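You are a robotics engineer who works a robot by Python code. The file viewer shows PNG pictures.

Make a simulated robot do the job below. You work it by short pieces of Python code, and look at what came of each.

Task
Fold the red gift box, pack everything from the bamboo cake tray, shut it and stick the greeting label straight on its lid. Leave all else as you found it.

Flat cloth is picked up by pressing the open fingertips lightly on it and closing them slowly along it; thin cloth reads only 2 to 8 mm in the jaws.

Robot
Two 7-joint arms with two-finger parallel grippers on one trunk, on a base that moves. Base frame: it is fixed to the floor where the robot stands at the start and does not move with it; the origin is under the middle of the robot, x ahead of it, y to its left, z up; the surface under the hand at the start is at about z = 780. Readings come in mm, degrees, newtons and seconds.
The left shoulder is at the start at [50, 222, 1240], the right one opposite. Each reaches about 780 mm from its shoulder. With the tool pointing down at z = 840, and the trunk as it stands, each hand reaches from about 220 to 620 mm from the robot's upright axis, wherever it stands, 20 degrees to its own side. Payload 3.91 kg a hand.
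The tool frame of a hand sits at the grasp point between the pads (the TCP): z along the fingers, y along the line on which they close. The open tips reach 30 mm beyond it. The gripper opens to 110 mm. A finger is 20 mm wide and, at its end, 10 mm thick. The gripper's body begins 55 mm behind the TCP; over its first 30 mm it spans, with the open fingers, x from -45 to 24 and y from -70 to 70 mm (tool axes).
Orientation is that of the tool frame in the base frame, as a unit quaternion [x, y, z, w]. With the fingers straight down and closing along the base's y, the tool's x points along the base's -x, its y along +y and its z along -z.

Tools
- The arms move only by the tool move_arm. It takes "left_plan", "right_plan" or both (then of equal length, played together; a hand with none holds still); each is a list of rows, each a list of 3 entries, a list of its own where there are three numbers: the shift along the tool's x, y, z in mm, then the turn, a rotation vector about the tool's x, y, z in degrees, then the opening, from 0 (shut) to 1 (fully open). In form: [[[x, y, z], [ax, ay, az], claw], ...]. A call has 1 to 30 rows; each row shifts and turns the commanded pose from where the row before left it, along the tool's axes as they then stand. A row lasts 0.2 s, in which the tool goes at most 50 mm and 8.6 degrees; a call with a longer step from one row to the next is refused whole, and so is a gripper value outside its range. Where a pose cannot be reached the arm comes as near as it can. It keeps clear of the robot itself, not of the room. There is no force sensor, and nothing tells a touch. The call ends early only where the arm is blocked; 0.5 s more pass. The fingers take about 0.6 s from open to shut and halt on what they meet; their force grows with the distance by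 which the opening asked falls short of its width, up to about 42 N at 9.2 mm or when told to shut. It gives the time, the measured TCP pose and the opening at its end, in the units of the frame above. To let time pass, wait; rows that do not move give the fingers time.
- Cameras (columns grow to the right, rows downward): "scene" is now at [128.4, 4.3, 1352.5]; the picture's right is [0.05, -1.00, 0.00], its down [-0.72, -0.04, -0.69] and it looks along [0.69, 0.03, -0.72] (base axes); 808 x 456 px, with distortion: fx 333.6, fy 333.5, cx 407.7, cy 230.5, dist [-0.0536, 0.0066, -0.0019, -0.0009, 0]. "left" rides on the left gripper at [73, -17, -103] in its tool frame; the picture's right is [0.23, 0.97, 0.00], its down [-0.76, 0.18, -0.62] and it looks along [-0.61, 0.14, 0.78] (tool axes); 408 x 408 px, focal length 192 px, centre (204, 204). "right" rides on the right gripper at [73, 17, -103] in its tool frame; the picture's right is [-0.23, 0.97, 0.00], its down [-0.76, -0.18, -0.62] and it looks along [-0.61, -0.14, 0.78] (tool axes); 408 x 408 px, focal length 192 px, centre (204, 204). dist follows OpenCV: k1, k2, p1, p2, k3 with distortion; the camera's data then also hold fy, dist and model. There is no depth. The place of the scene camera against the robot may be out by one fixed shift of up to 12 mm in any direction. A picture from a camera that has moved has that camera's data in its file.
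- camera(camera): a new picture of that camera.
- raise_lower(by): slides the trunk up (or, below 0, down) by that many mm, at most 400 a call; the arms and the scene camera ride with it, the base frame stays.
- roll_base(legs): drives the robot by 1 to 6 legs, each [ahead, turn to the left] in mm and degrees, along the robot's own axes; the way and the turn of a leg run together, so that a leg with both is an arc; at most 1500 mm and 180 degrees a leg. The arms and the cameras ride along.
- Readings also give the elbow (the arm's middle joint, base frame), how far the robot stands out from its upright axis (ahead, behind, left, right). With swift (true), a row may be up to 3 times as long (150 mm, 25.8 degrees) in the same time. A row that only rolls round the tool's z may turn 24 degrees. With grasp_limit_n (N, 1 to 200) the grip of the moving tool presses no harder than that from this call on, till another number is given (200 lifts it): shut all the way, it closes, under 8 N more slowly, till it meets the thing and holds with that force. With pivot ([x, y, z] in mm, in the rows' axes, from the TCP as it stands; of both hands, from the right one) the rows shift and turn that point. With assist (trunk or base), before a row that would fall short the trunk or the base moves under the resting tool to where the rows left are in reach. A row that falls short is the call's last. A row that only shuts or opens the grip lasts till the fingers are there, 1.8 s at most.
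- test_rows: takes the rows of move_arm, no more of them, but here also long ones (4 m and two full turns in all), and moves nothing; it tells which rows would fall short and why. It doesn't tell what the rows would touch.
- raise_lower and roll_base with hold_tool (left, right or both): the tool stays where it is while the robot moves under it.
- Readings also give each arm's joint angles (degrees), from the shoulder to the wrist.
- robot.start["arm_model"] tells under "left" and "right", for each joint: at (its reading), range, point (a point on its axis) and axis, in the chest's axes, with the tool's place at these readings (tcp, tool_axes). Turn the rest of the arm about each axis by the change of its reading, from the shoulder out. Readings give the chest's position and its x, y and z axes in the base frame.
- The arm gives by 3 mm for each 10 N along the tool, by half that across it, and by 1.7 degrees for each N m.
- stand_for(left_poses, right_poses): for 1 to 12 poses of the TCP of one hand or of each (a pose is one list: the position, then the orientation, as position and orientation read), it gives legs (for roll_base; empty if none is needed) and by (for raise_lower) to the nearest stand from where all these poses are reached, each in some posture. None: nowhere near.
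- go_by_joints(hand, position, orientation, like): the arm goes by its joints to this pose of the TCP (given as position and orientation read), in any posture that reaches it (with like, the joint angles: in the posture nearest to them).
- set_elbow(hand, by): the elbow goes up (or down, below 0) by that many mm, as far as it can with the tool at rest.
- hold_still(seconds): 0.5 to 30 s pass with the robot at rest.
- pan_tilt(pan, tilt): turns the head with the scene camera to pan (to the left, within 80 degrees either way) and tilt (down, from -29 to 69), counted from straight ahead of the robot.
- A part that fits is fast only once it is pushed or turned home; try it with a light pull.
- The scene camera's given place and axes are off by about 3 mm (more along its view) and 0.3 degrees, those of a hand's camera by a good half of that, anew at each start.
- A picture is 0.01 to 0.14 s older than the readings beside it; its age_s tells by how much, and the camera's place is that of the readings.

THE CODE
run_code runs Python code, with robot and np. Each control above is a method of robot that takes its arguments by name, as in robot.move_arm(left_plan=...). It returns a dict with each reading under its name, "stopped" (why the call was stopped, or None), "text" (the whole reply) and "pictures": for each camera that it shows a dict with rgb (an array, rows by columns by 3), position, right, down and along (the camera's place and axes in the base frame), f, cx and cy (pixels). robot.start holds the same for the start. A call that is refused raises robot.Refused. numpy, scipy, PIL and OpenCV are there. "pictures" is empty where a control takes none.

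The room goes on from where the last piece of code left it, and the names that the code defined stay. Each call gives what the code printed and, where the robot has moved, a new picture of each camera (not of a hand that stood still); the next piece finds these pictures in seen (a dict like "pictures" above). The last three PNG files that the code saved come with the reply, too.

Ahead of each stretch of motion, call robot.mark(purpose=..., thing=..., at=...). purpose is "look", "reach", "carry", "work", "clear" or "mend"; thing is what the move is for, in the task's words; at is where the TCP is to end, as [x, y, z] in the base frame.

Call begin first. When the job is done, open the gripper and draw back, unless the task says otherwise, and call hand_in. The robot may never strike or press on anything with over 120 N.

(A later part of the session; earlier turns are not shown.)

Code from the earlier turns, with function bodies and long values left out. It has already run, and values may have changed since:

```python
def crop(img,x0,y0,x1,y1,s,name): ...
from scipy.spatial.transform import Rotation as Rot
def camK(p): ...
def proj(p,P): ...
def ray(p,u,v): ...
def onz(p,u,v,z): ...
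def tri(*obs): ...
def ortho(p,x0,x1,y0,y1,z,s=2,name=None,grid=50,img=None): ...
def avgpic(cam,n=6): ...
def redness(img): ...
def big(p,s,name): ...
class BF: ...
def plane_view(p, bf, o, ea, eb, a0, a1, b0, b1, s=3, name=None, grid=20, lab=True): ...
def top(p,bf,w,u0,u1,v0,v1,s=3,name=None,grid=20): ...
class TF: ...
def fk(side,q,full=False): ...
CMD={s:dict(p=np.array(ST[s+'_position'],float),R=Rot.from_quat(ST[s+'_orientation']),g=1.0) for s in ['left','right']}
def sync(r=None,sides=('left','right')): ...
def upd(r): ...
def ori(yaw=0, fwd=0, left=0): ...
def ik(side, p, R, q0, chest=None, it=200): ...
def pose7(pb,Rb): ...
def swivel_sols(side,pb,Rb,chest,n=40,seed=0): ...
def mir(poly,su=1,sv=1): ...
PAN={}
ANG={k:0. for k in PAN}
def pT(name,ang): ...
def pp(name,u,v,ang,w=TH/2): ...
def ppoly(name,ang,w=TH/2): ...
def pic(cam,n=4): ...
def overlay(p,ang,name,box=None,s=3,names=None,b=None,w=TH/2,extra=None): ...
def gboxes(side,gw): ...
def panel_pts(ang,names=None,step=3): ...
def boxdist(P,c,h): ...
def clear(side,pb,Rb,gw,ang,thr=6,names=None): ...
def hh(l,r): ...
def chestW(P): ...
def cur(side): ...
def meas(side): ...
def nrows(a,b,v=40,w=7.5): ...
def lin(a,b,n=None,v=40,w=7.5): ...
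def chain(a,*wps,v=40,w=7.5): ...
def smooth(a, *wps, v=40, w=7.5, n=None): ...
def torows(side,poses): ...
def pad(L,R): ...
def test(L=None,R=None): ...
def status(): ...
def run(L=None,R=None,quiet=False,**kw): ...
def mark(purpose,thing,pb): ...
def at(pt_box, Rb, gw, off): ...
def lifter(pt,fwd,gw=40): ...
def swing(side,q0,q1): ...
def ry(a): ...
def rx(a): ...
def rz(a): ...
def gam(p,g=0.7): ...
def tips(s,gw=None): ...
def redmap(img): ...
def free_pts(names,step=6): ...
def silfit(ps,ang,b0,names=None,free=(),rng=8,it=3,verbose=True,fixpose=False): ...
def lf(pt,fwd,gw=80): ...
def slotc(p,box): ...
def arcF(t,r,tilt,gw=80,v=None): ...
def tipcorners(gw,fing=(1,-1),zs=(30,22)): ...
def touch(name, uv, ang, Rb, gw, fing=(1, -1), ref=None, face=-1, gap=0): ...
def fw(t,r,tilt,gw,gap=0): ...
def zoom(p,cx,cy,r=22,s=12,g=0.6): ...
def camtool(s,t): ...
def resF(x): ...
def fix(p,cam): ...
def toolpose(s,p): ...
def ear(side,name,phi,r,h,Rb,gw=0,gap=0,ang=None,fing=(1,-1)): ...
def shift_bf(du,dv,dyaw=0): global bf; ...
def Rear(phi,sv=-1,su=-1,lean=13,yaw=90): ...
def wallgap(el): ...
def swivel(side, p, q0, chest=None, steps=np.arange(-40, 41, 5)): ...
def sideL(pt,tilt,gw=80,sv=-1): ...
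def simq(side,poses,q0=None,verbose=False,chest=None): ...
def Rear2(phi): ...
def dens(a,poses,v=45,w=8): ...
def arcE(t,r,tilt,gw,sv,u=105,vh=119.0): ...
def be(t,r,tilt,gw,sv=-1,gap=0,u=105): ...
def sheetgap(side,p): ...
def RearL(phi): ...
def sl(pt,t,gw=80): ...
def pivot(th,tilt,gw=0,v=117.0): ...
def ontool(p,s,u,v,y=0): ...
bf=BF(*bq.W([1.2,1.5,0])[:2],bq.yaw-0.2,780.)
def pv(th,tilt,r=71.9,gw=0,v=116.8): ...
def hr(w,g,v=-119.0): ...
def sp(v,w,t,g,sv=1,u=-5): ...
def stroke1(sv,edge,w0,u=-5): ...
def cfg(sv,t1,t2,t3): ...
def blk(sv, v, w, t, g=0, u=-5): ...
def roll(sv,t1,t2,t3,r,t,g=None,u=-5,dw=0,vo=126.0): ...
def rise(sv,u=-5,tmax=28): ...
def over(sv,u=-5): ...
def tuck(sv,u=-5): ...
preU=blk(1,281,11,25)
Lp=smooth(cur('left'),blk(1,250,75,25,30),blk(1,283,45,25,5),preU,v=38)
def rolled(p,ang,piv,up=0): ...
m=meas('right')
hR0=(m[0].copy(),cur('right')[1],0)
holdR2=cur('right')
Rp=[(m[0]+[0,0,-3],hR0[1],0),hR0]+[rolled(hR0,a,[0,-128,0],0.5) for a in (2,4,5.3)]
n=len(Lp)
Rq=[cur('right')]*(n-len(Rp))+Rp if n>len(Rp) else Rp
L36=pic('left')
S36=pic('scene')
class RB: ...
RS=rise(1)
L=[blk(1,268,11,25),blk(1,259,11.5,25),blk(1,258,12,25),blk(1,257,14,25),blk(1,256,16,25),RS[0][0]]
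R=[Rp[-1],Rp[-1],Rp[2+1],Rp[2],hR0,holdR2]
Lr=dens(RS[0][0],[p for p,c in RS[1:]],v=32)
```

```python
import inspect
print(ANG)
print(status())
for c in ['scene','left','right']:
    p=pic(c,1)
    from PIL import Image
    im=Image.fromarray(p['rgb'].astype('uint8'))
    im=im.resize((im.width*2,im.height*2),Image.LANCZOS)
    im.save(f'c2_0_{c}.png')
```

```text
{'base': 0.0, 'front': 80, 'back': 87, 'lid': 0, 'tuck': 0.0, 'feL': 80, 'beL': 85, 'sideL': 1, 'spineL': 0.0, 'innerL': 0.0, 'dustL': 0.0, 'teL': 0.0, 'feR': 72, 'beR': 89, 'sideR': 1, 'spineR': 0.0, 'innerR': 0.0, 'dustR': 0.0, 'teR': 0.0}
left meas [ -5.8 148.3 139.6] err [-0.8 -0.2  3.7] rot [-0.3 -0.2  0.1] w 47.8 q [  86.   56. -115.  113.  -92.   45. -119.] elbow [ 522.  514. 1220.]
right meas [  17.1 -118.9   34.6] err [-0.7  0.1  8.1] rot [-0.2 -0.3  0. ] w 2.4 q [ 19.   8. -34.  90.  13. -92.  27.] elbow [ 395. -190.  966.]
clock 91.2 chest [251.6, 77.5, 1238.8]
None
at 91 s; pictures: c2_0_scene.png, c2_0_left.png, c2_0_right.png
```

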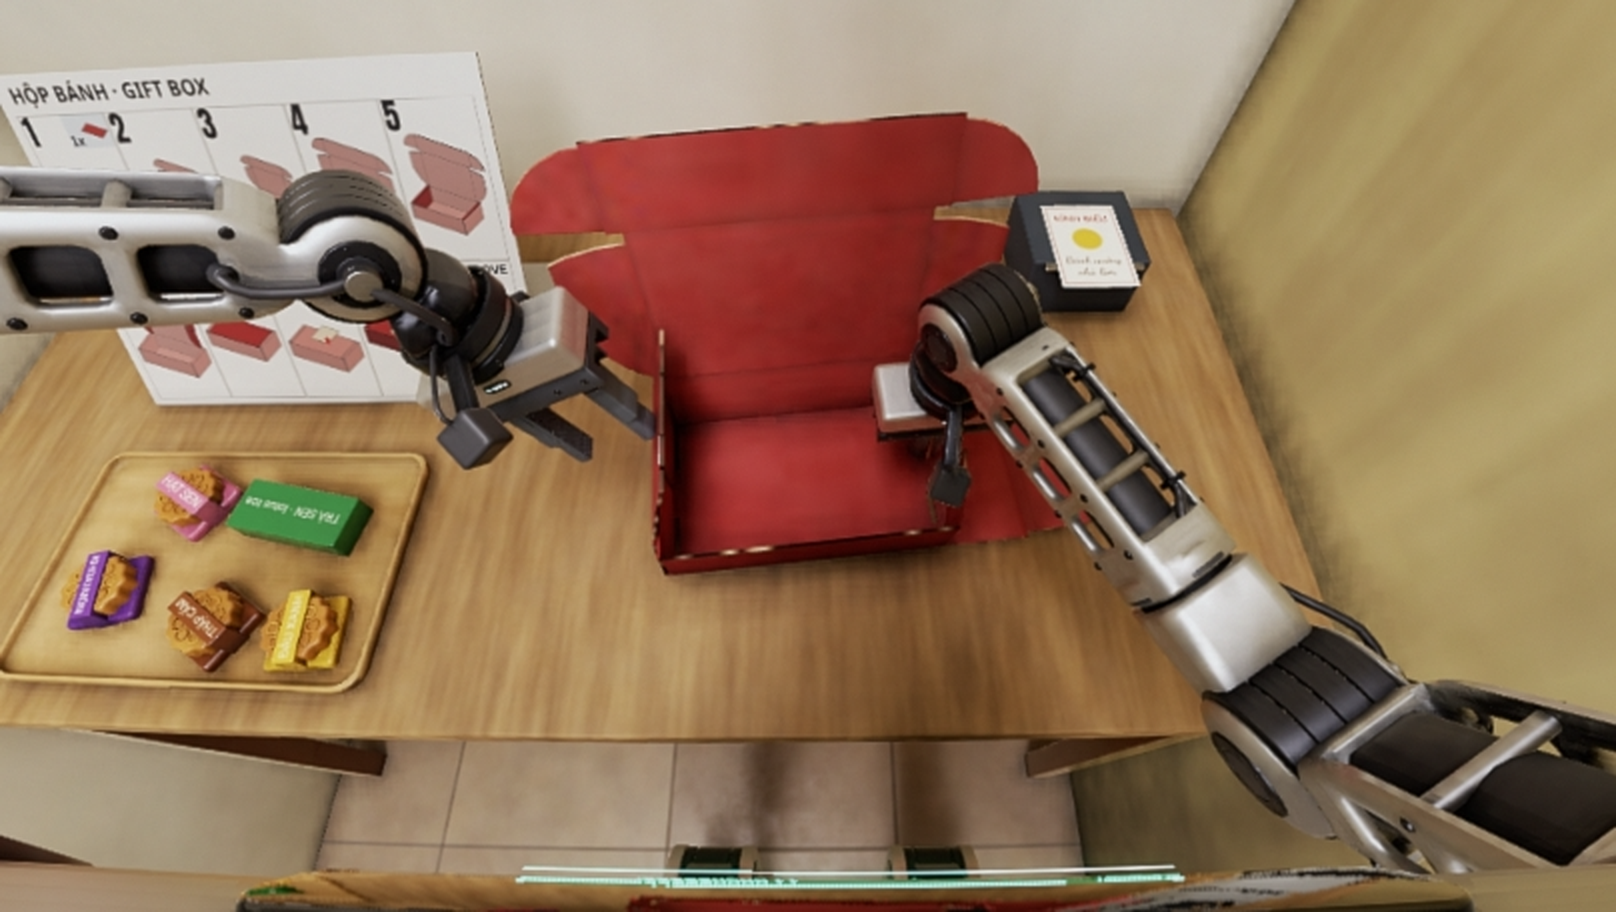

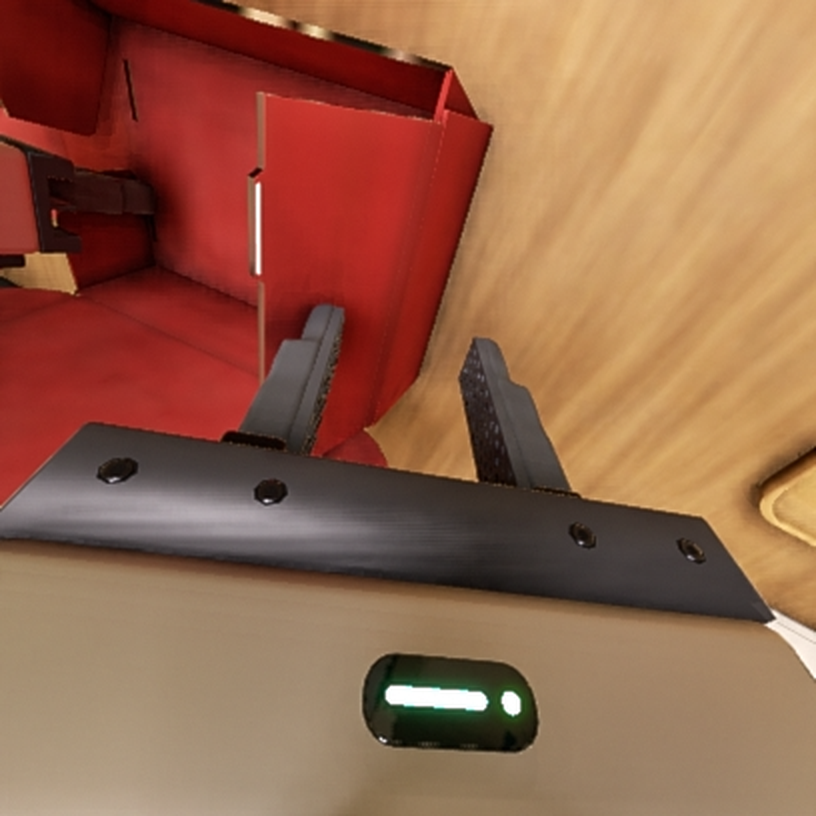

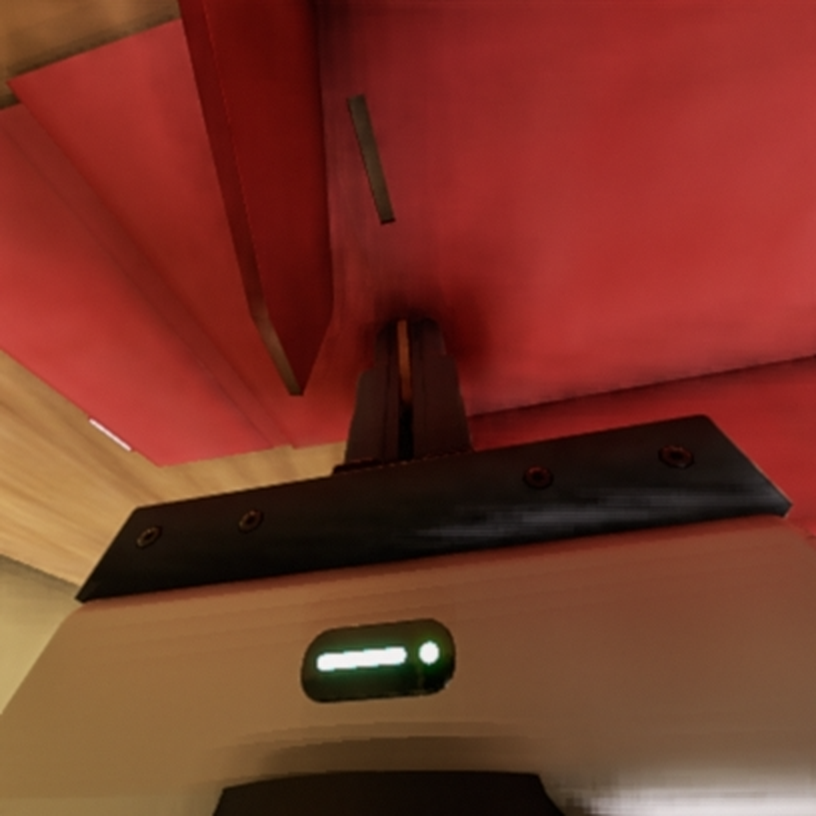

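```python
for p,c in over(1)+tuck(1):
    A=cfg(1,*c)
    print(c,p[0].round(1),round(p[2],1),clear('left',p[0],p[1],p[2],A,3),hh(p,cur('right')))
import matplotlib
matplotlib.use('Agg')
import matplotlib.pyplot as plt
def side_draw(ax,sv,c,p):
    n='L' if sv>0 else 'R'; A=cfg(sv,*c)
    for nm in ['base','side'+n,'spine'+n,'inner'+n,'fe'+n,'be'+n]:
        P=ppoly(nm,A); ax.plot(np.r_[P[:,1],P[0,1]],np.r_[P[:,2],P[0,2]],'r-',lw=1)
    for bn,cc,h in gboxes('left' if sv>0 else 'right',p[2]):
        cs=np.array(cc)+np.array(h)*np.array([[0,-1,-1],[0,1,-1],[0,1,1],[0,-1,1],[0,-1,-1]])
        Q=p[1].apply(cs)+p[0]; ax.plot(Q[:,1],Q[:,2],'k-',lw=0.7)
    ax.set_aspect('equal'); ax.set_xlim(sv*30,sv*220); ax.set_ylim(-5,190); ax.set_title(str(c))
try:
    fig,axs=plt.subplots(3,4,figsize=(16,12))
    for ax,(p,c) in zip(axs.flat,[rise(1)[-1]]+over(1)+tuck(1)): side_draw(ax,1,c,p)
    plt.tight_layout(); plt.savefig('c2_plan1.png',dpi=80)
except Exception as e: print(e)
```

```text
(92, 24, 18) [ -5.  132.9 127.5] 56 [('innerL', 'f-1', 0.1)] (146.0, 'f-1', 'body2')
(92, 36, 28) [ -5.  119.5 114.6] 60 [('innerL', 'f-1', 0.0)] (131.5, 'f-1', 'body2')
(91, 48, 38) [ -5.  109.7 100.5] 60 [('feL', 'f+1', 0.5), ('innerL', 'f-1', 0.4)] (123.9, 'f-1', 'body')
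(90, 58, 48) [ -5.  106.5  86.5] 55.1 [('feL', 'f+1', -2.4), ('sideL', 'f+1', 0.7), ('innerL', 'f-1', 0.0)] (123.2, 'body', 'body2')
(90, 68, 58) [ -5.  107.7  72.9] 49.0 [('feL', 'f+1', -3.8), ('beL', 'f+1', 2.7), ('sideL', 'f+1', 0.6), ('innerL', 'f-1', 0.0)] (120.2, 'body', 'body2')
(90, 76, 68) [ -5.  110.1  63.6] 39.3 [('feL', 'f+1', -3.9), ('feL', 'F+1', -0.2), ('beL', 'f+1', 2.5), ('sideL', 'f+1', 0.4), ('innerL', 'f-1', 0.1)] (118.3, 'body', 'body2')
(90, 80, 78) [ -5.  113.1  58.1] 30.0 [('feL', 'f+1', -4.0), ('feL', 'F+1', -1.2), ('beL', 'f+1', 2.4), ('sideL', 'f+1', 0.4), ('sideL', 'F+1', 2.5), ('innerL', 'f-1', 0.3)] (118.1, 'body', 'body2')
(90, 82, 86) [ -5.  115.8  54.9] 22.6 [('feL', 'f+1', -4.1), ('feL', 'F+1', -1.6), ('beL', 'f+1', 2.3), ('sideL', 'f+1', 0.4), ('sideL', 'F+1', 1.4), ('spineL', 'F+1', 1.9), ('innerL', 'f-1', 0.2)] (117.8, 'body2', 'body2')
(90, 85, 90) [ -5.  118.   52.6] 17.0 [('feL', 'f+1', -4.2), ('feL', 'F+1', -2.0), ('beL', 'f+1', 2.3), ('sideL', 'f+1', 0.4), ('sideL', 'F+1', 0.9), ('spineL', 'F+1', 1.2), ('innerL', 'f-1', 0.0), ('innerL', 'F-1', 2.1)] (118.5, 'body2', 'body2')
(90, 90, 90) [ -5.  119.6  50.9] 12.8 [('feL', 'f+1', -4.3), ('feL', 'F+1', -2.0), ('beL', 'f+1', 2.2), ('sideL', 'f+1', 0.3), ('sideL', 'F+1', 0.3), ('spineL', 'F+1', 0.3), ('spineL', 'F-1', 0.0), ('innerL', 'f-1', 0.0), ('innerL', 'F-1', 0.0)] (118.6, 'body2', 'body2')
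Traceback (most recent call last):
  File "code70", line 4, in <module>
    import matplotlib
ModuleNotFoundError: No module named 'matplotlib'
at 91 s; pictures: none, as the robot has not moved
```

```python
CMD['left']['p']=CMD['left']['p']+np.array([0,0,3.0])
W=[p for p,c in over(1)+tuck(1)[:2]]
L=smooth(cur('left'),*W,v=10,w=4)
print(len(L)); simq('left',L)
mark('work','red gift box: fold left inner wall over the ears',W[-1][0])
run(L=L)
for c in ['left']:
    big(pic(c,1),f'c2_1_{c}.png') if False else None
def show(tag,cams=('scene','left','right'),k=2):
    for c in cams:
        p=pic(c,1); im=Image.fromarray(np.clip(p['rgb'],0,255).astype('uint8'))
        im.resize((im.width*k,im.height*k),Image.LANCZOS).save(f'{tag}_{c}.png')
show('c2_1')
```

```text
10
left wallgap  maxerr 0.0 qmin [  81.   35. -120.  102. -105.   45. -116.] qmax [  86.   53. -116.  113.  -94.   51. -101.] end [  81.   35. -120.  102. -105.   51. -101.]
left meas [ -6.  107.5  64.6] err [-1.  -2.6  1. ] rot [-0.5  0.1 -0.2] w 40.1 q [  82.   35. -120.  102. -105.   50. -101.] elbow [ 579.  432. 1189.]
right meas [  17.1 -118.9   34.6] err [-0.7  0.1  8.1] rot [ 0.  -0.2  0.3] w 2.4 q [ 19.   8. -34.  90.  13. -92.  27.] elbow [ 397. -188.  964.]
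clock 93.6 chest [252.8, 77.5, 1237.5]
at 94 s; pictures: scene, left, c2_1_scene.png, c2_1_left.png, c2_1_right.png
```

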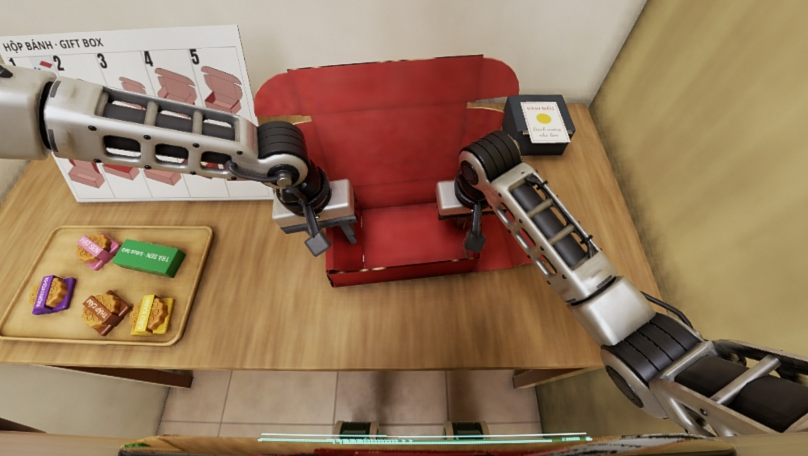

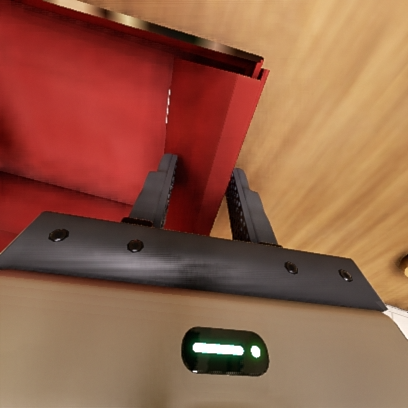

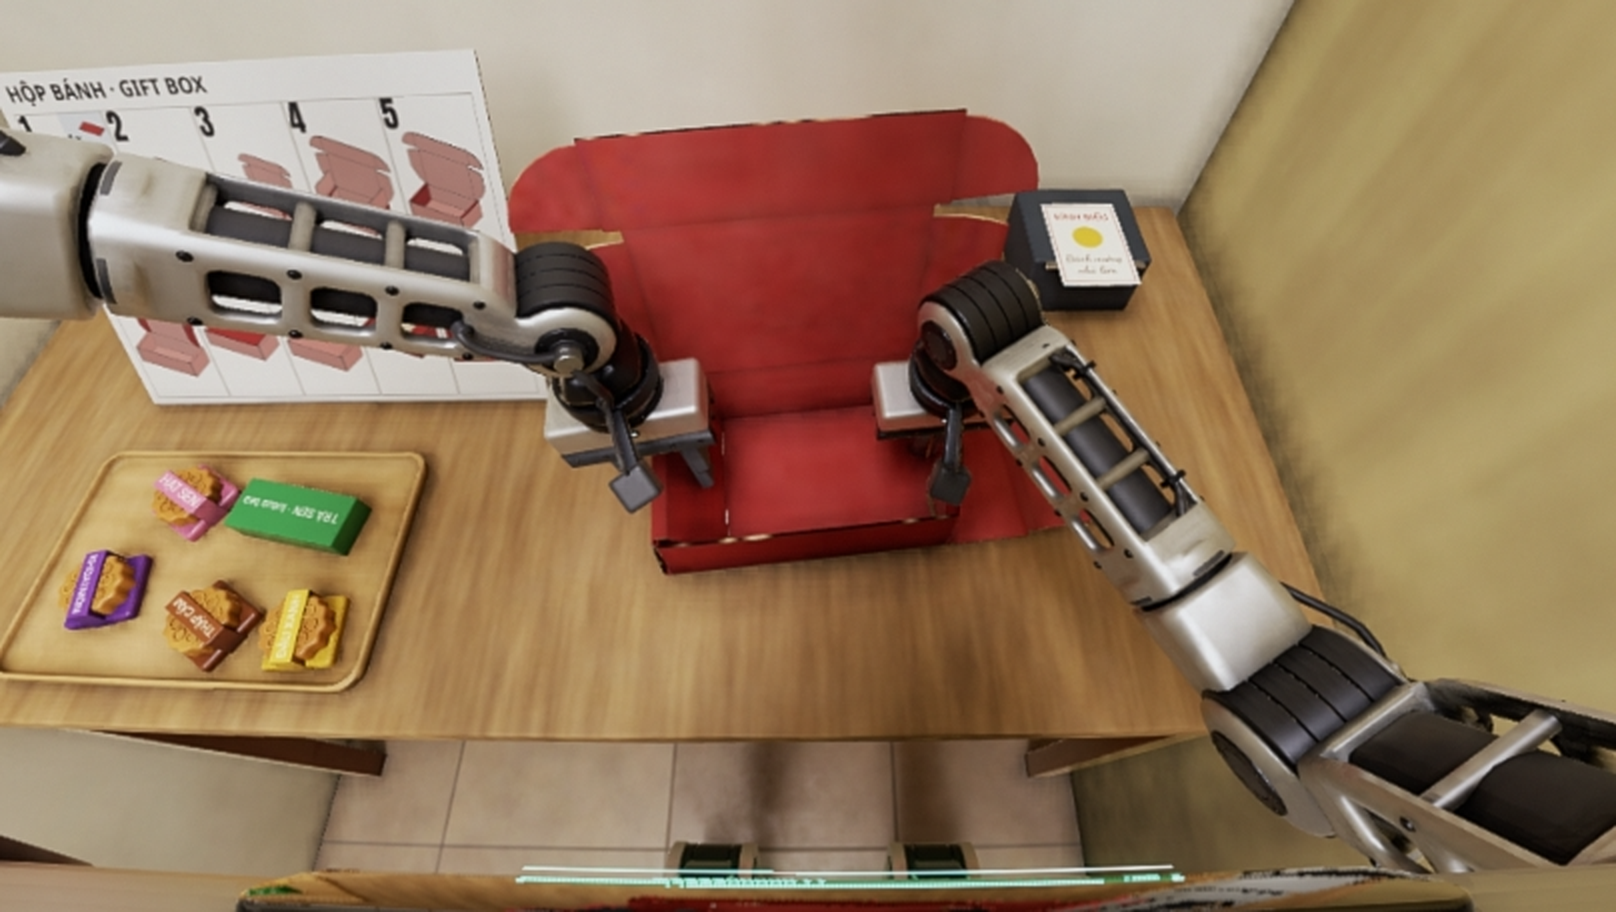

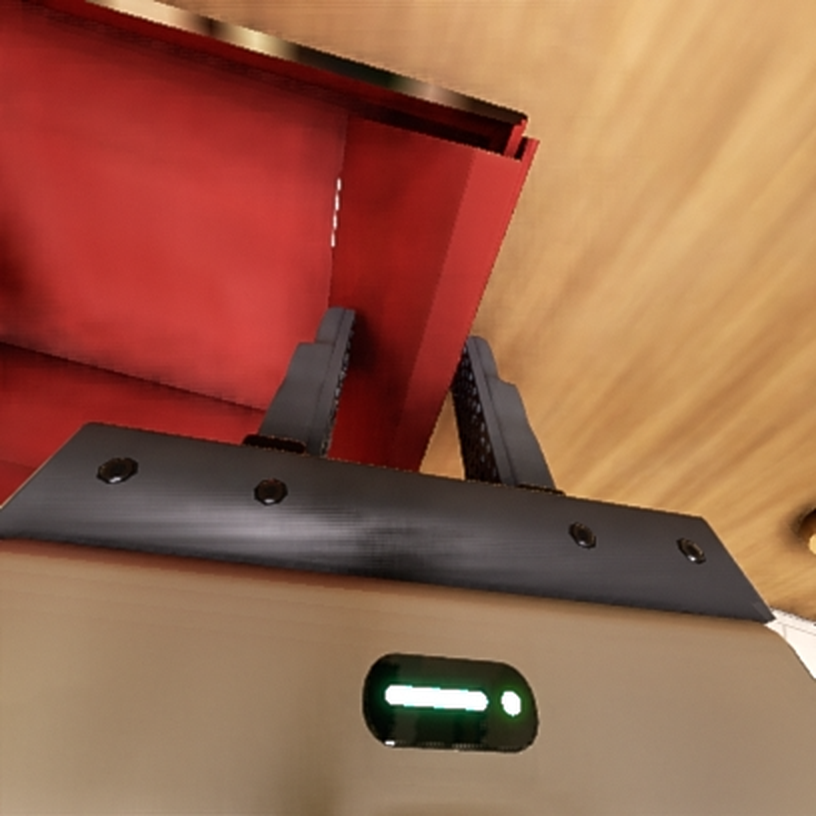

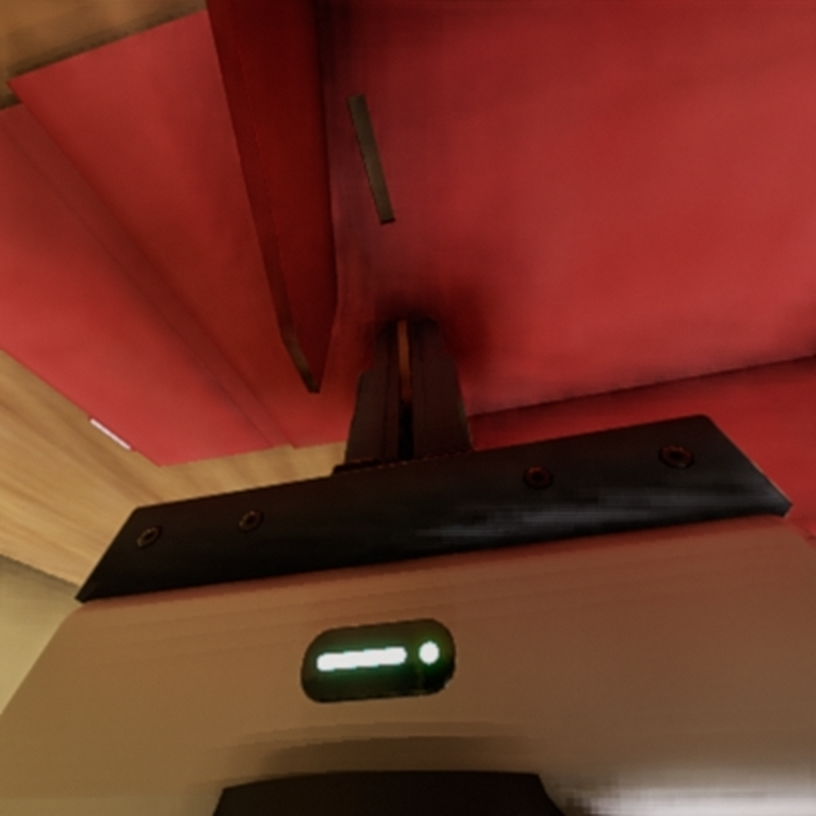

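```python
W=[p for p,c in tuck(1)[2:]]
L=smooth(cur('left'),*W,v=4,w=2)
e=W[-1]; L+= [(e[0],e[1],8.0),(e[0],e[1],8.0)]
print(len(L))
mark('work','red gift box: press left inner wall out against the ears',e[0])
r=run(L=L,grasp_limit_n=25)
print(r['text'])
show('c2_2')
```

```text
6
left meas [ -6.2 110.9  60.1] err [-1.2 -8.7  9.2] rot [-2.6 -0.1 -0.3] w 27.6 q [  82.   32. -121.  101. -105.   54.  -98.] elbow [ 588.  418. 1188.]
right meas [  17.2 -118.7   34.6] err [-0.6  0.3  8.1] rot [ 0.1 -0.2  0.3] w 2.4 q [ 19.   8. -34.  90.  13. -92.  27.] elbow [ 396. -188.  964.]
clock 94.9 chest [251.5, 76.7, 1238.1]
clock: 94.9
left_position: [647.7, 177.1, 840.1]
left_orientation: [-0.015, 1.0, -0.023, 0.001]
left_width: 27.6
left_joint angles: [81.8, 32.2, -121.1, 101.1, -105.2, 54.5, -98.5]
left_elbow: [588.4, 418.2, 1188.5]
right_position: [679.1, -51.5, 814.6]
right_orientation: [-0.02, 0.996, 0.003, 0.089]
right_width: 2.4
right_joint angles: [19.2, 8.1, -33.9, 89.6, 12.7, -92.2, 26.9]
right_elbow: [396.2, -188.1, 963.8]
left joints allow a turn about the tool's z of: [70.0, -280.0]
trunk travel left (down, up): [-481.0, 1.0]
robot x, y, heading: [251.2, 77.3, -4.7]
stands out: [470.0, 293.0, 436.0, 319.0]
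chest position: [251.5, 76.7, 1238.1]
chest axes: [[0.9967, -0.0805, 0.0027], [0.0805, 0.9968, 0.0013], [-0.0028, -0.0011, 1.0]]
head pan, tilt: [0.1, 60.1]
at 95 s; pictures: scene, left, c2_2_scene.png, c2_2_left.png, c2_2_right.png
```

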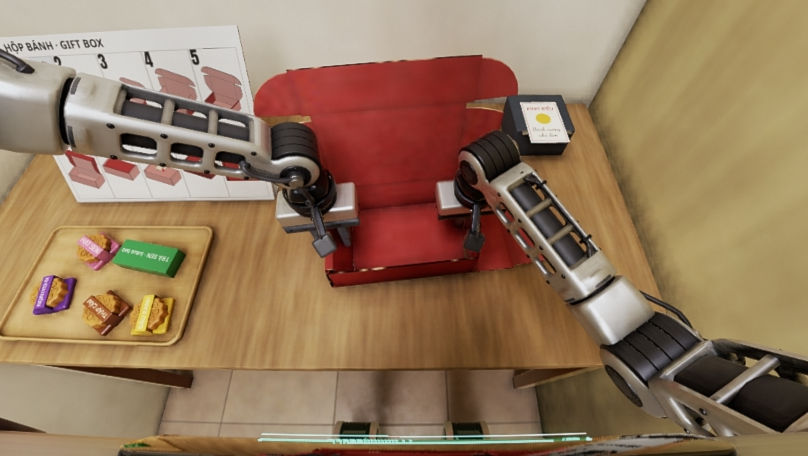

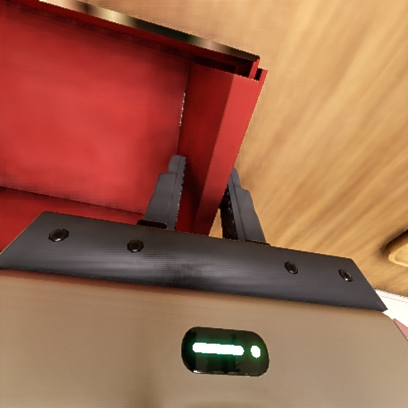

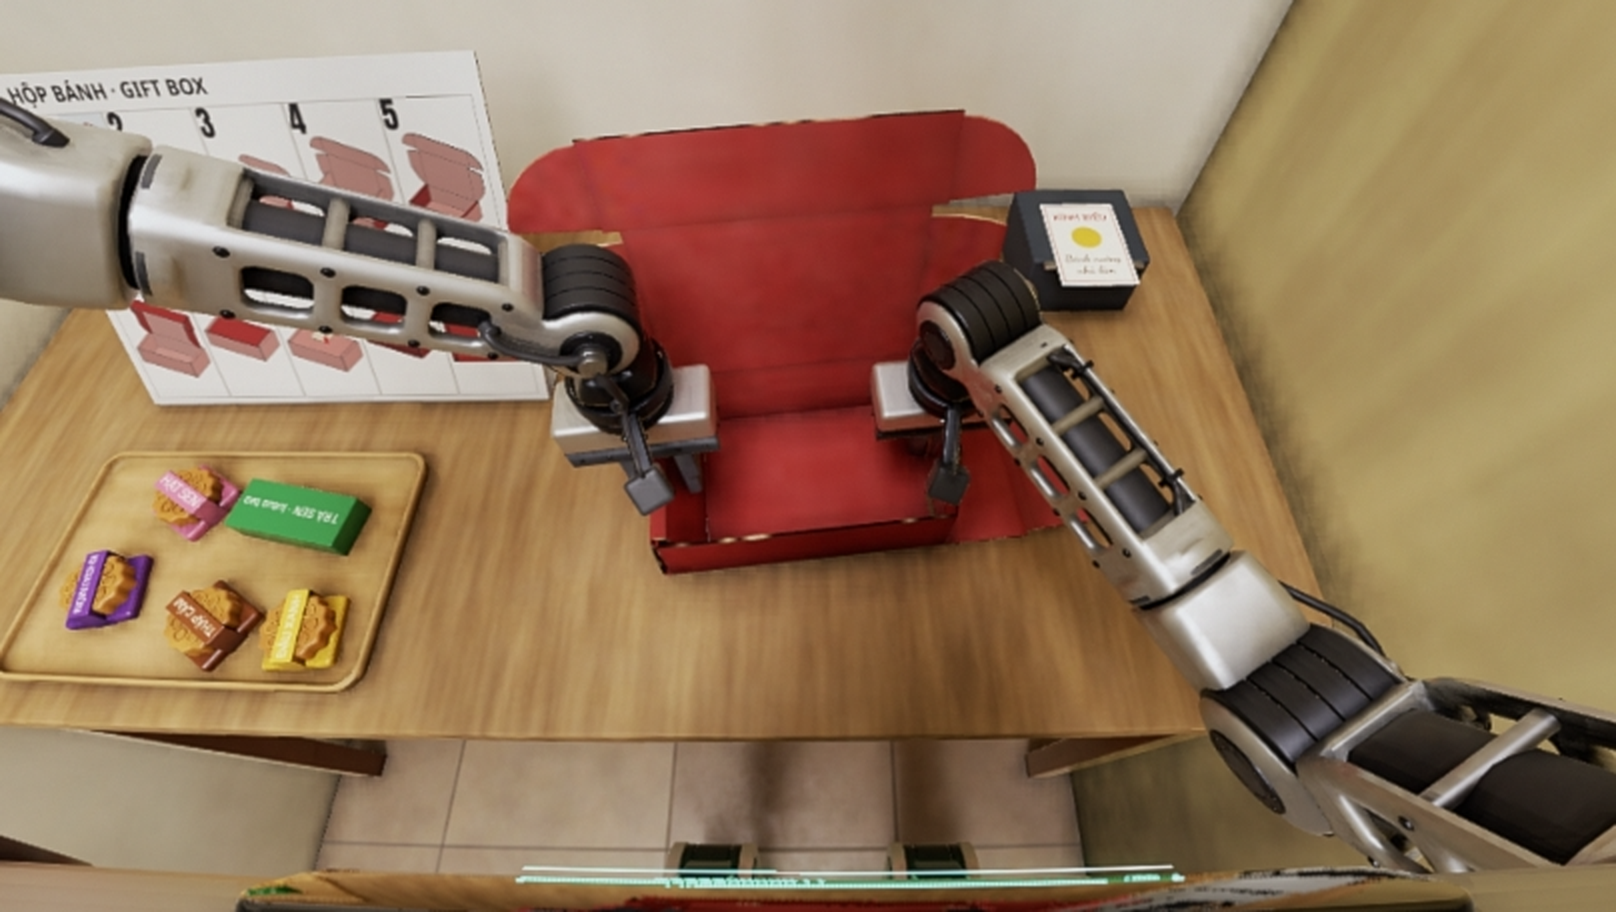

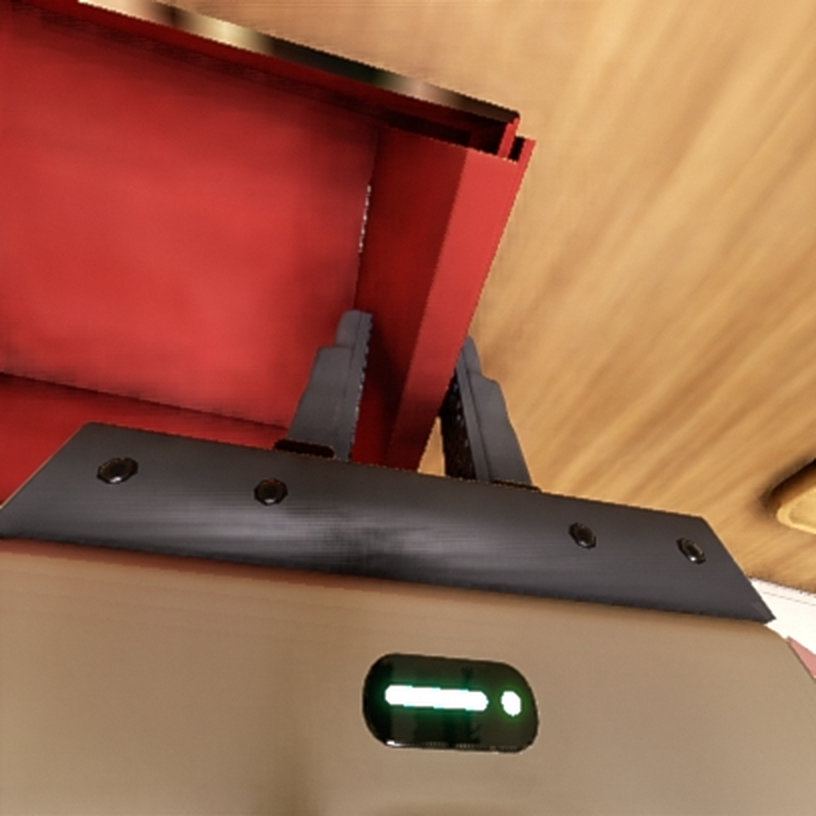

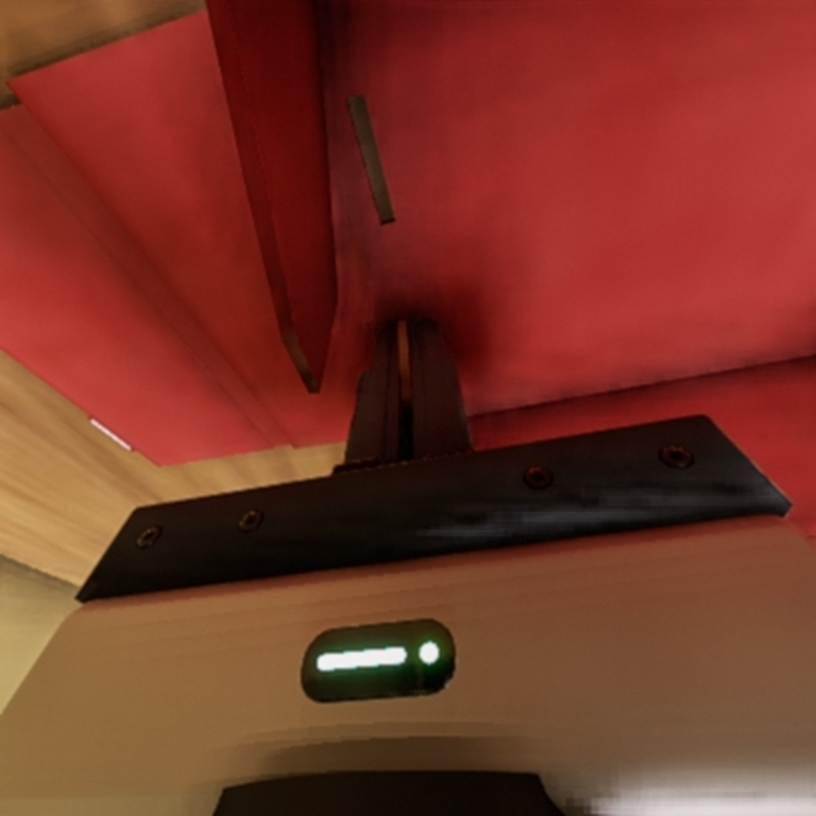

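```python
e=cur('left')
L=[(np.array([-5,118,57.0]),e[1],8.0),(np.array([-5,119,62.5]),e[1],8.0),(np.array([-5,119.6,63.0]),e[1],8.0),(np.array([-5,119.6,63.0]),e[1],8.0)]
mark('work','red gift box: slide left tabs out to their slots',L[-1][0])
r=run(L=L)
print(r['text'][:200])
show('c2_3',('left','scene'))
```

```text
left meas [ -6.9 116.   63.3] err [-1.9 -3.6  0.3] rot [-1.6 -0.1 -0.2] w 22.8 q [  82.   33. -121.  102. -105.   56.  -98.] elbow [ 586.  422. 1195.]
right meas [  18.2 -117.2   33.7] err [0.5 1.8 7.2] rot [ 0.1 -0.2  0.2] w 2.4 q [ 19.   8. -34.  90.  13. -92.  27.] elbow [ 396. -188.  964.]
clock 95.9 chest [251.9, 78.1, 1236.9]
clock: 95.9
left_position: [646.8, 182.2, 843.3]
left_orientation: [-0.016, 1.0, -0.014, 0.001]
left_width: 22.8
left_joint angles: [82.4, 32.6, -121.4, 101.8, -105.2, 55.6, -98.2]
left_elbow: [585.5,
at 96 s; pictures: scene, left, c2_3_left.png, c2_3_scene.png
```

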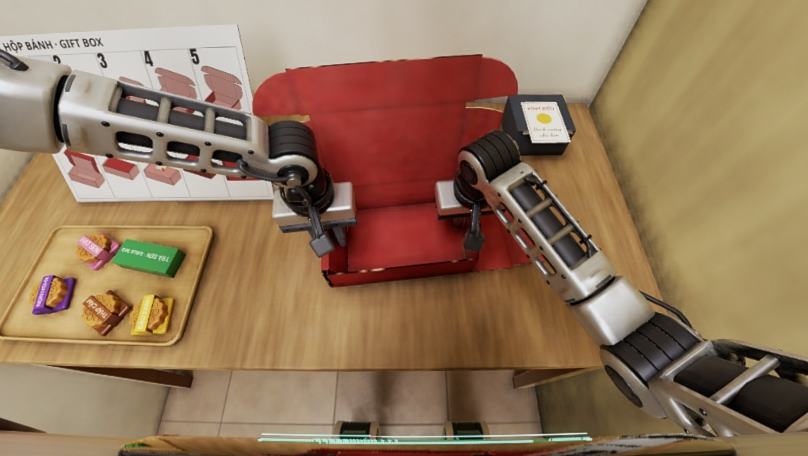

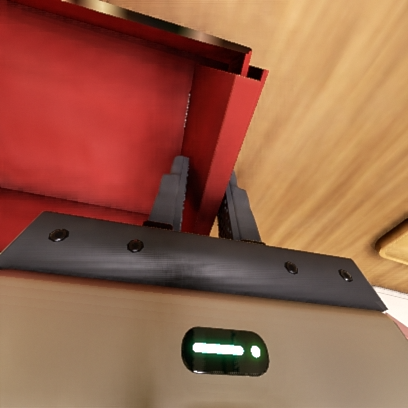

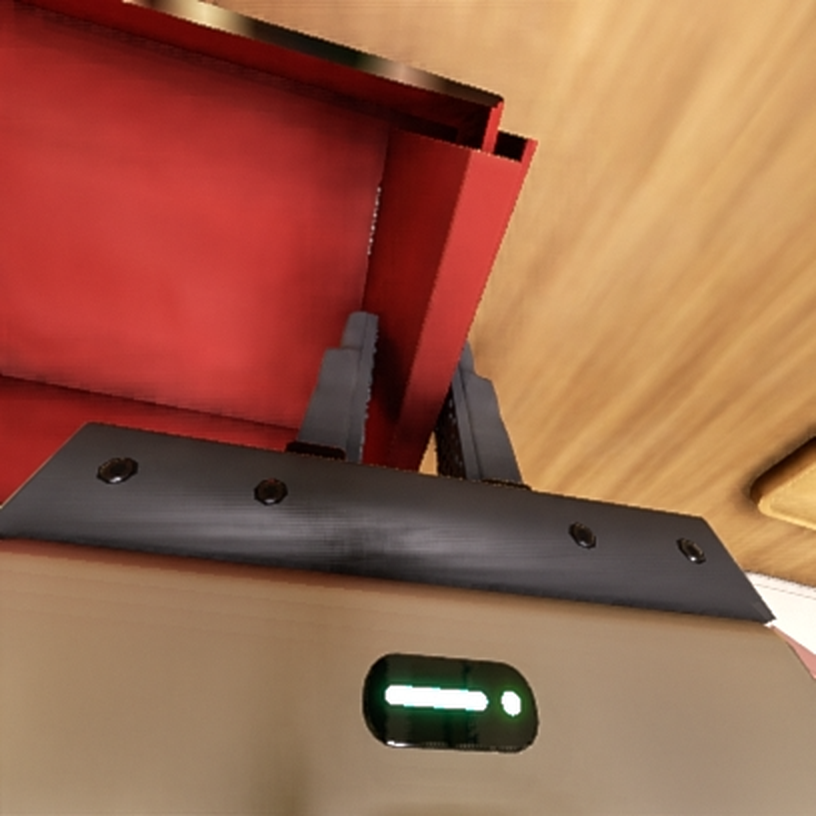

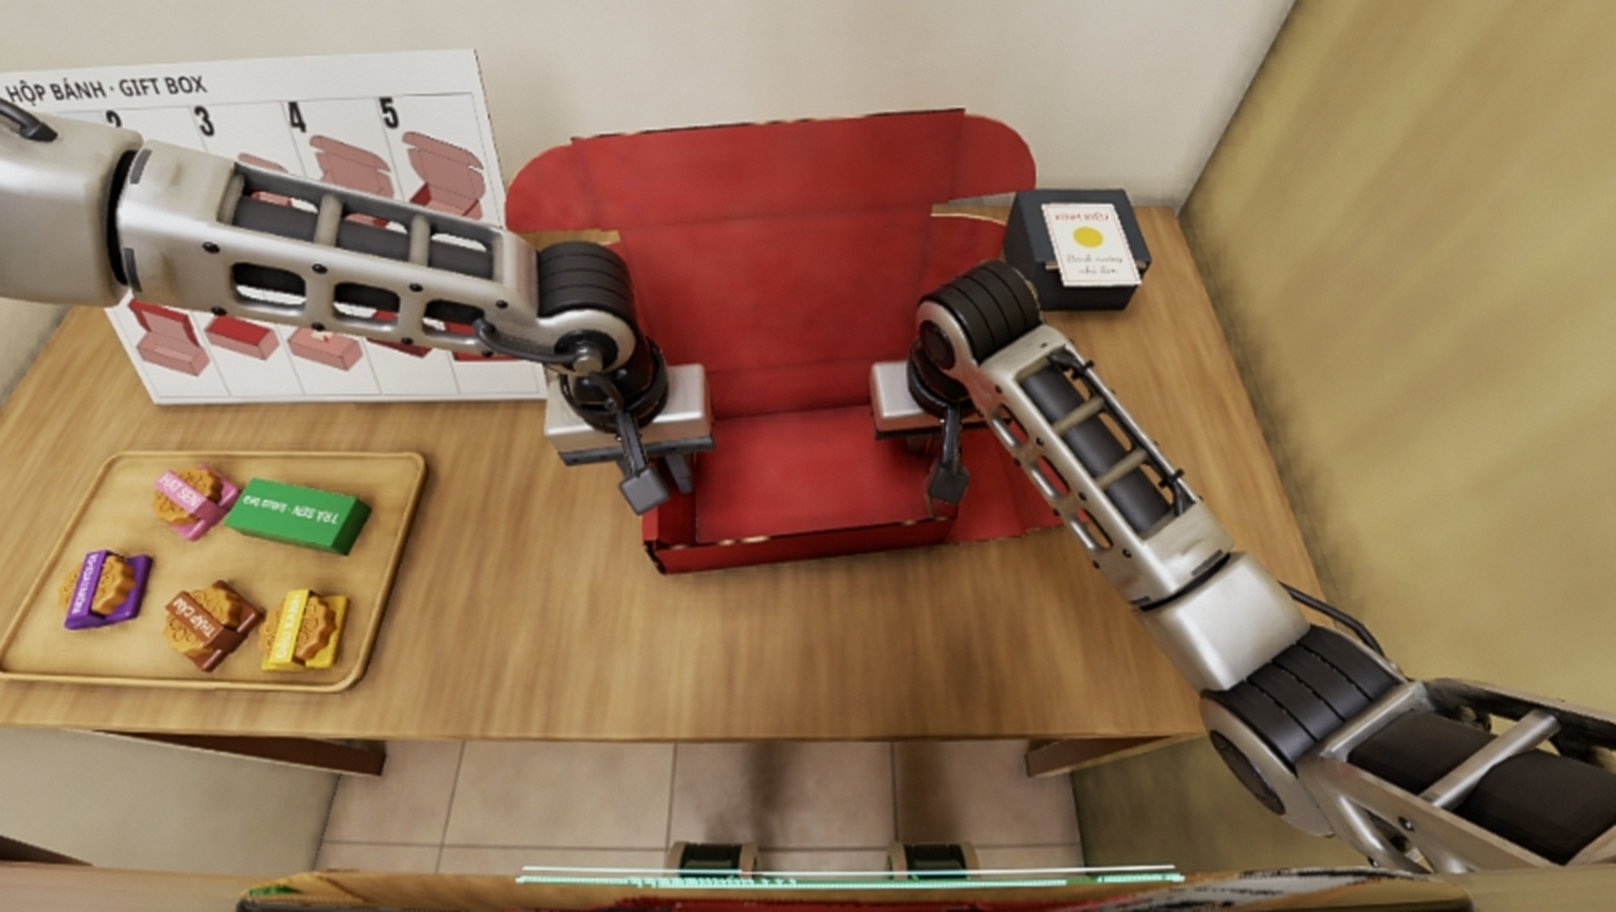

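```python
print(PAN)
pL=pic('left',4)
im=Image.fromarray(np.clip(pL['rgb'],0,255).astype('uint8')).crop((140,20,290,220)).resize((900,1200),Image.BICUBIC)
a=np.array(im).astype(float); a=255*(a/255)**0.6
Image.fromarray(a.astype('uint8')).save('c2_4_zoom.png')
```

```text
{'base': (None, None, None, [(-77, -124), (-77, 124), (77, 124), (77, -124)]), 'front': ('base', (-77, 0), (0, 1), [(-77, -116.5), (-77, 116.5), (-143, 116.5), (-143, -116.5)]), 'back': ('base', (77, 0), (0, -1), [(77, -116.5), (77, 116.5), (145, 116.5), (145, -116.5)]), 'lid': ('back', (145, 0), (0, -1), [(145, -109), (145, 109), (300, 109), (300, -109)]), 'tuck': ('lid', (300, 0), (0, -1), [(300, -120.5), (300, 120.5), (367, 120.5), (367, -120.5)]), 'feL': ('front', (0, 116.5), (1, 0), [(-79.5, 116.5), (-79.5, 185), (-83, 188.5), (-126.5, 188.5), (-139.5, 162), (-142.5, 116.5)]), 'beL': ('back', (0, 116.5), (1, 0), [(79.5, 116.5), (79.5, 185), (83, 188.5), (126.5, 188.5), (139.5, 162), (142.5, 116.5)]), 'sideL': ('base', (0, 124.4), (1, 0), [(-78, 124.4), (78, 124.4), (78, 193), (-78, 193)]), 'spineL': ('sideL', (0, 193), (1, 0), [(-74, 193), (74, 193), (74, 203), (-74, 203)]), 'innerL': ('spineL', (0, 203), (1, 0), [(-74, 203), (74, 203), (71, 268.5), (53, 268.5), (53, 271.5), (29, 271.5), (29, 268.5), (-29, 268.5), (-29, 271.5), (-53, 271.5), (-53, 268.5), (-71, 268.5)]), 'dustL': ('lid', (0, 109), (1, 0), [(147, 109), (150, 122), (158, 134), (175, 149), (195, 162), (214, 169), (279, 169), (286, 152), (290, 130), (291, 109)]), 'teL': ('tuck', (0, 120.5), (1, 0), [(303, 120.5), (306, 181), (320, 180), (337, 173), (351, 160), (361, 141), (365, 120.5)]), 'feR': ('front', (0, -116.5), (-1, 0), [(-79.5, -116.5), (-79.5, -185), (-83, -188.5), (-126.5, -188.5), (-139.5, -162), (-142.5, -116.5)]), 'beR': ('back',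 (0, -116.5), (-1, 0), [(79.5, -116.5), (79.5, -185), (83, -188.5), (126.5, -188.5), (139.5, -162), (142.5, -116.5)]), 'sideR': ('base', (0, -124.4), (-1, 0), [(-78, -124.4), (78, -124.4), (78, -193), (-78, -193)]), 'spineR': ('sideR', (0, -193), (-1, 0), [(-74, -193), (74, -193), (74, -203), (-74, -203)]), 'innerR': ('spineR', (0, -203), (-1, 0), [(-74, -203), (74, -203), (71, -268.5), (53, -268.5), (53, -271.5), (29, -271.5), (29, -268.5), (-29, -268.5), (-29, -271.5), (-53, -271.5), (-53, -268.5), (-71, -268.5)]), 'dustR': ('lid', (0, -109), (-1, 0), [(147, -109), (150, -122), (158, -134), (175, -149), (195, -162), (214, -169), (279, -169), (286, -152), (290, -130), (291, -109)]), 'teR': ('tuck', (0, -120.5), (-1, 0), [(303, -120.5), (306, -181), (320, -180), (337, -173), (351, -160), (361, -141), (365, -120.5)])}
at 96 s; pictures: c2_4_zoom.png
```

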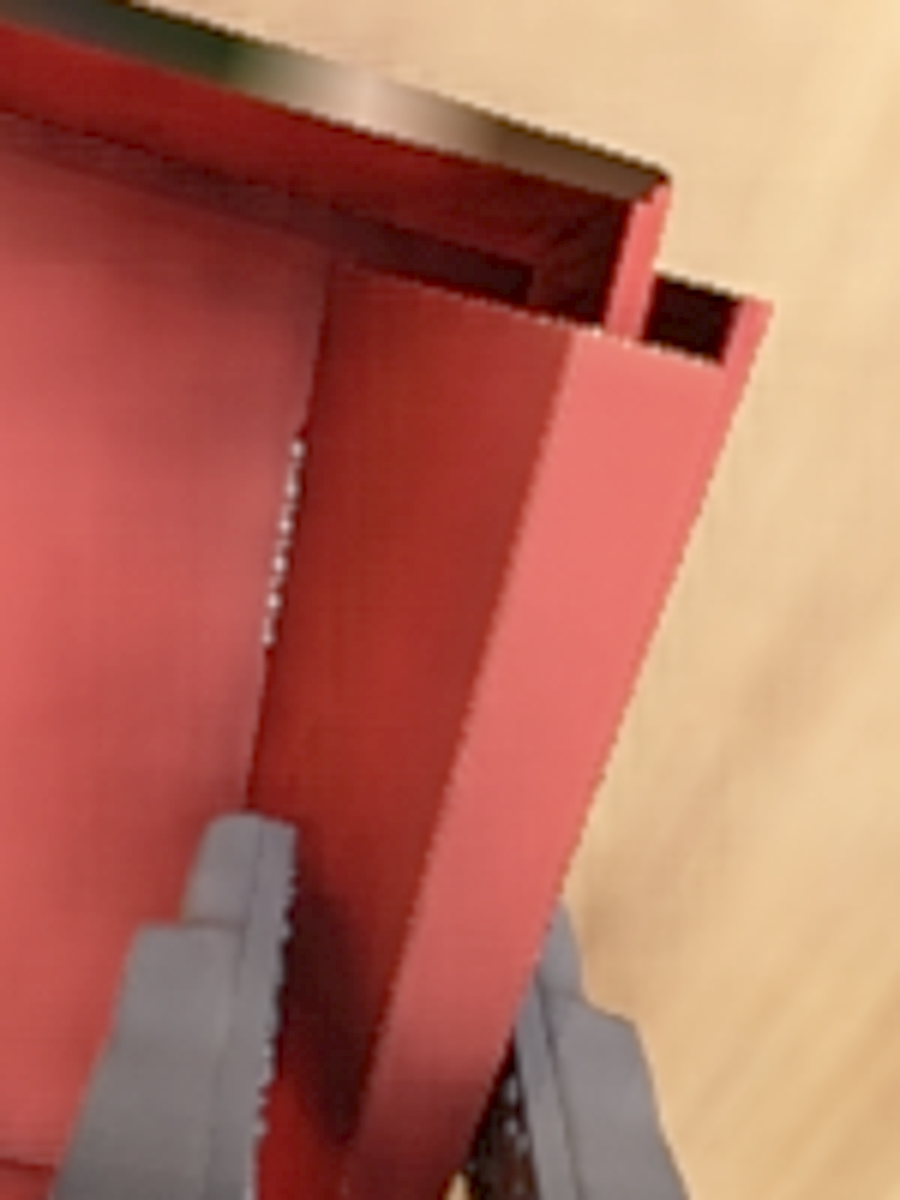

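```python
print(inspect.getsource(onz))
def zp(x,y,x0,y0,s): return np.array([x0+(x+0.5)/s-0.5,y0+(y+0.5)/s-0.5])
def onw(p,uv,w): return bf.B(onz(p,uv,780+w))
for nm,(x,y),ws in [('tab a',(298,445),[2.5,4]),('tab b',(268,640),[2.5,4]),('inner bottom corner',(330,265),[2.5,5.5]),('spine in',(570,340),[70,72,74]),('spine out',(725,365),[70,72]),('outer corner',(770,305),[70]),('front top corner',(670,180),[67]),('spine in far',(345,1180),[72]),('spine out far',(470,1140),[70])]:
    print(nm,[onw(pL,zp(x,y,140,20,6),w).round(1) for w in ws])
pS=pic('scene',4)
overlay(pL,dict(ANG,front=89,feL=90,beL=90,sideL=87,spineL=82,innerL=88),'c2_5_ov.png',(100,0,320,260),4,['front','sideL','spineL','innerL','base','feL']);
```

```text
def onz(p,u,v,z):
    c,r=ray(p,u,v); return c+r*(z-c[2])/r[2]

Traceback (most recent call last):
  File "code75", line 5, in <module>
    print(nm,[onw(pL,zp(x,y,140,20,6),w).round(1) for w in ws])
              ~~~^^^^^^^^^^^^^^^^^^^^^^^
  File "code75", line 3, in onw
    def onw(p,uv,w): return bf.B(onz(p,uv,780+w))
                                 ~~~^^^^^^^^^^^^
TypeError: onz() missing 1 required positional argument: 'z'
at 96 s; pictures: none, as the robot has not moved
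```

```python
def onw(p,uv,w): return bf.B(onz(p,uv[0],uv[1],780+w))
for nm,(x,y),ws in [('tab a',(298,445),[2.5,4]),('tab b',(268,640),[2.5,4]),('inner bottom corner',(330,265),[2.5,5.5]),('spine in',(570,340),[70,72,74]),('spine out',(725,365),[70,72]),('outer corner',(770,305),[70]),('front top corner',(670,180),[67]),('spine in far',(345,1180),[72]),('spine out far',(470,1140),[70])]:
    print(nm,[onw(pL,zp(x,y,140,20,6),w).round(1) for w in ws])
pS=pic('scene',4)
overlay(pL,dict(ANG,front=89,feL=90,beL=90,sideL=87,spineL=82,innerL=88),'c2_5_ov.png',(100,0,320,260),4,['front','sideL','spineL','innerL','base','feL']);
```

```text
tab a [array([-51.7,  93.1,   2.5]), array([-51.9,  93.1,   4. ])]
tab b [array([-27.8,  93.2,   2.5]), array([-28.2,  93.3,   4. ])]
inner bottom corner [array([-70.2,  93.4,   2.5]), array([-70.3,  93.6,   5.5])]
spine in [array([-73.1, 114.1,  70. ]), array([-73.3, 113.9,  72. ]), array([-73.4, 113.7,  74. ])]
spine out [array([-74.2, 125. ,  70. ]), array([-74.3, 124.5,  72. ])]
outer corner [array([-78. , 126.5,  70. ])]
front top corner [array([-82.8, 118.1,  67. ])]
spine in far [array([  4.4, 114.5,  72. ])]
spine out far [array([ -2.8, 126.6,  70. ])]
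at 96 s; pictures: c2_5_ov.png
```

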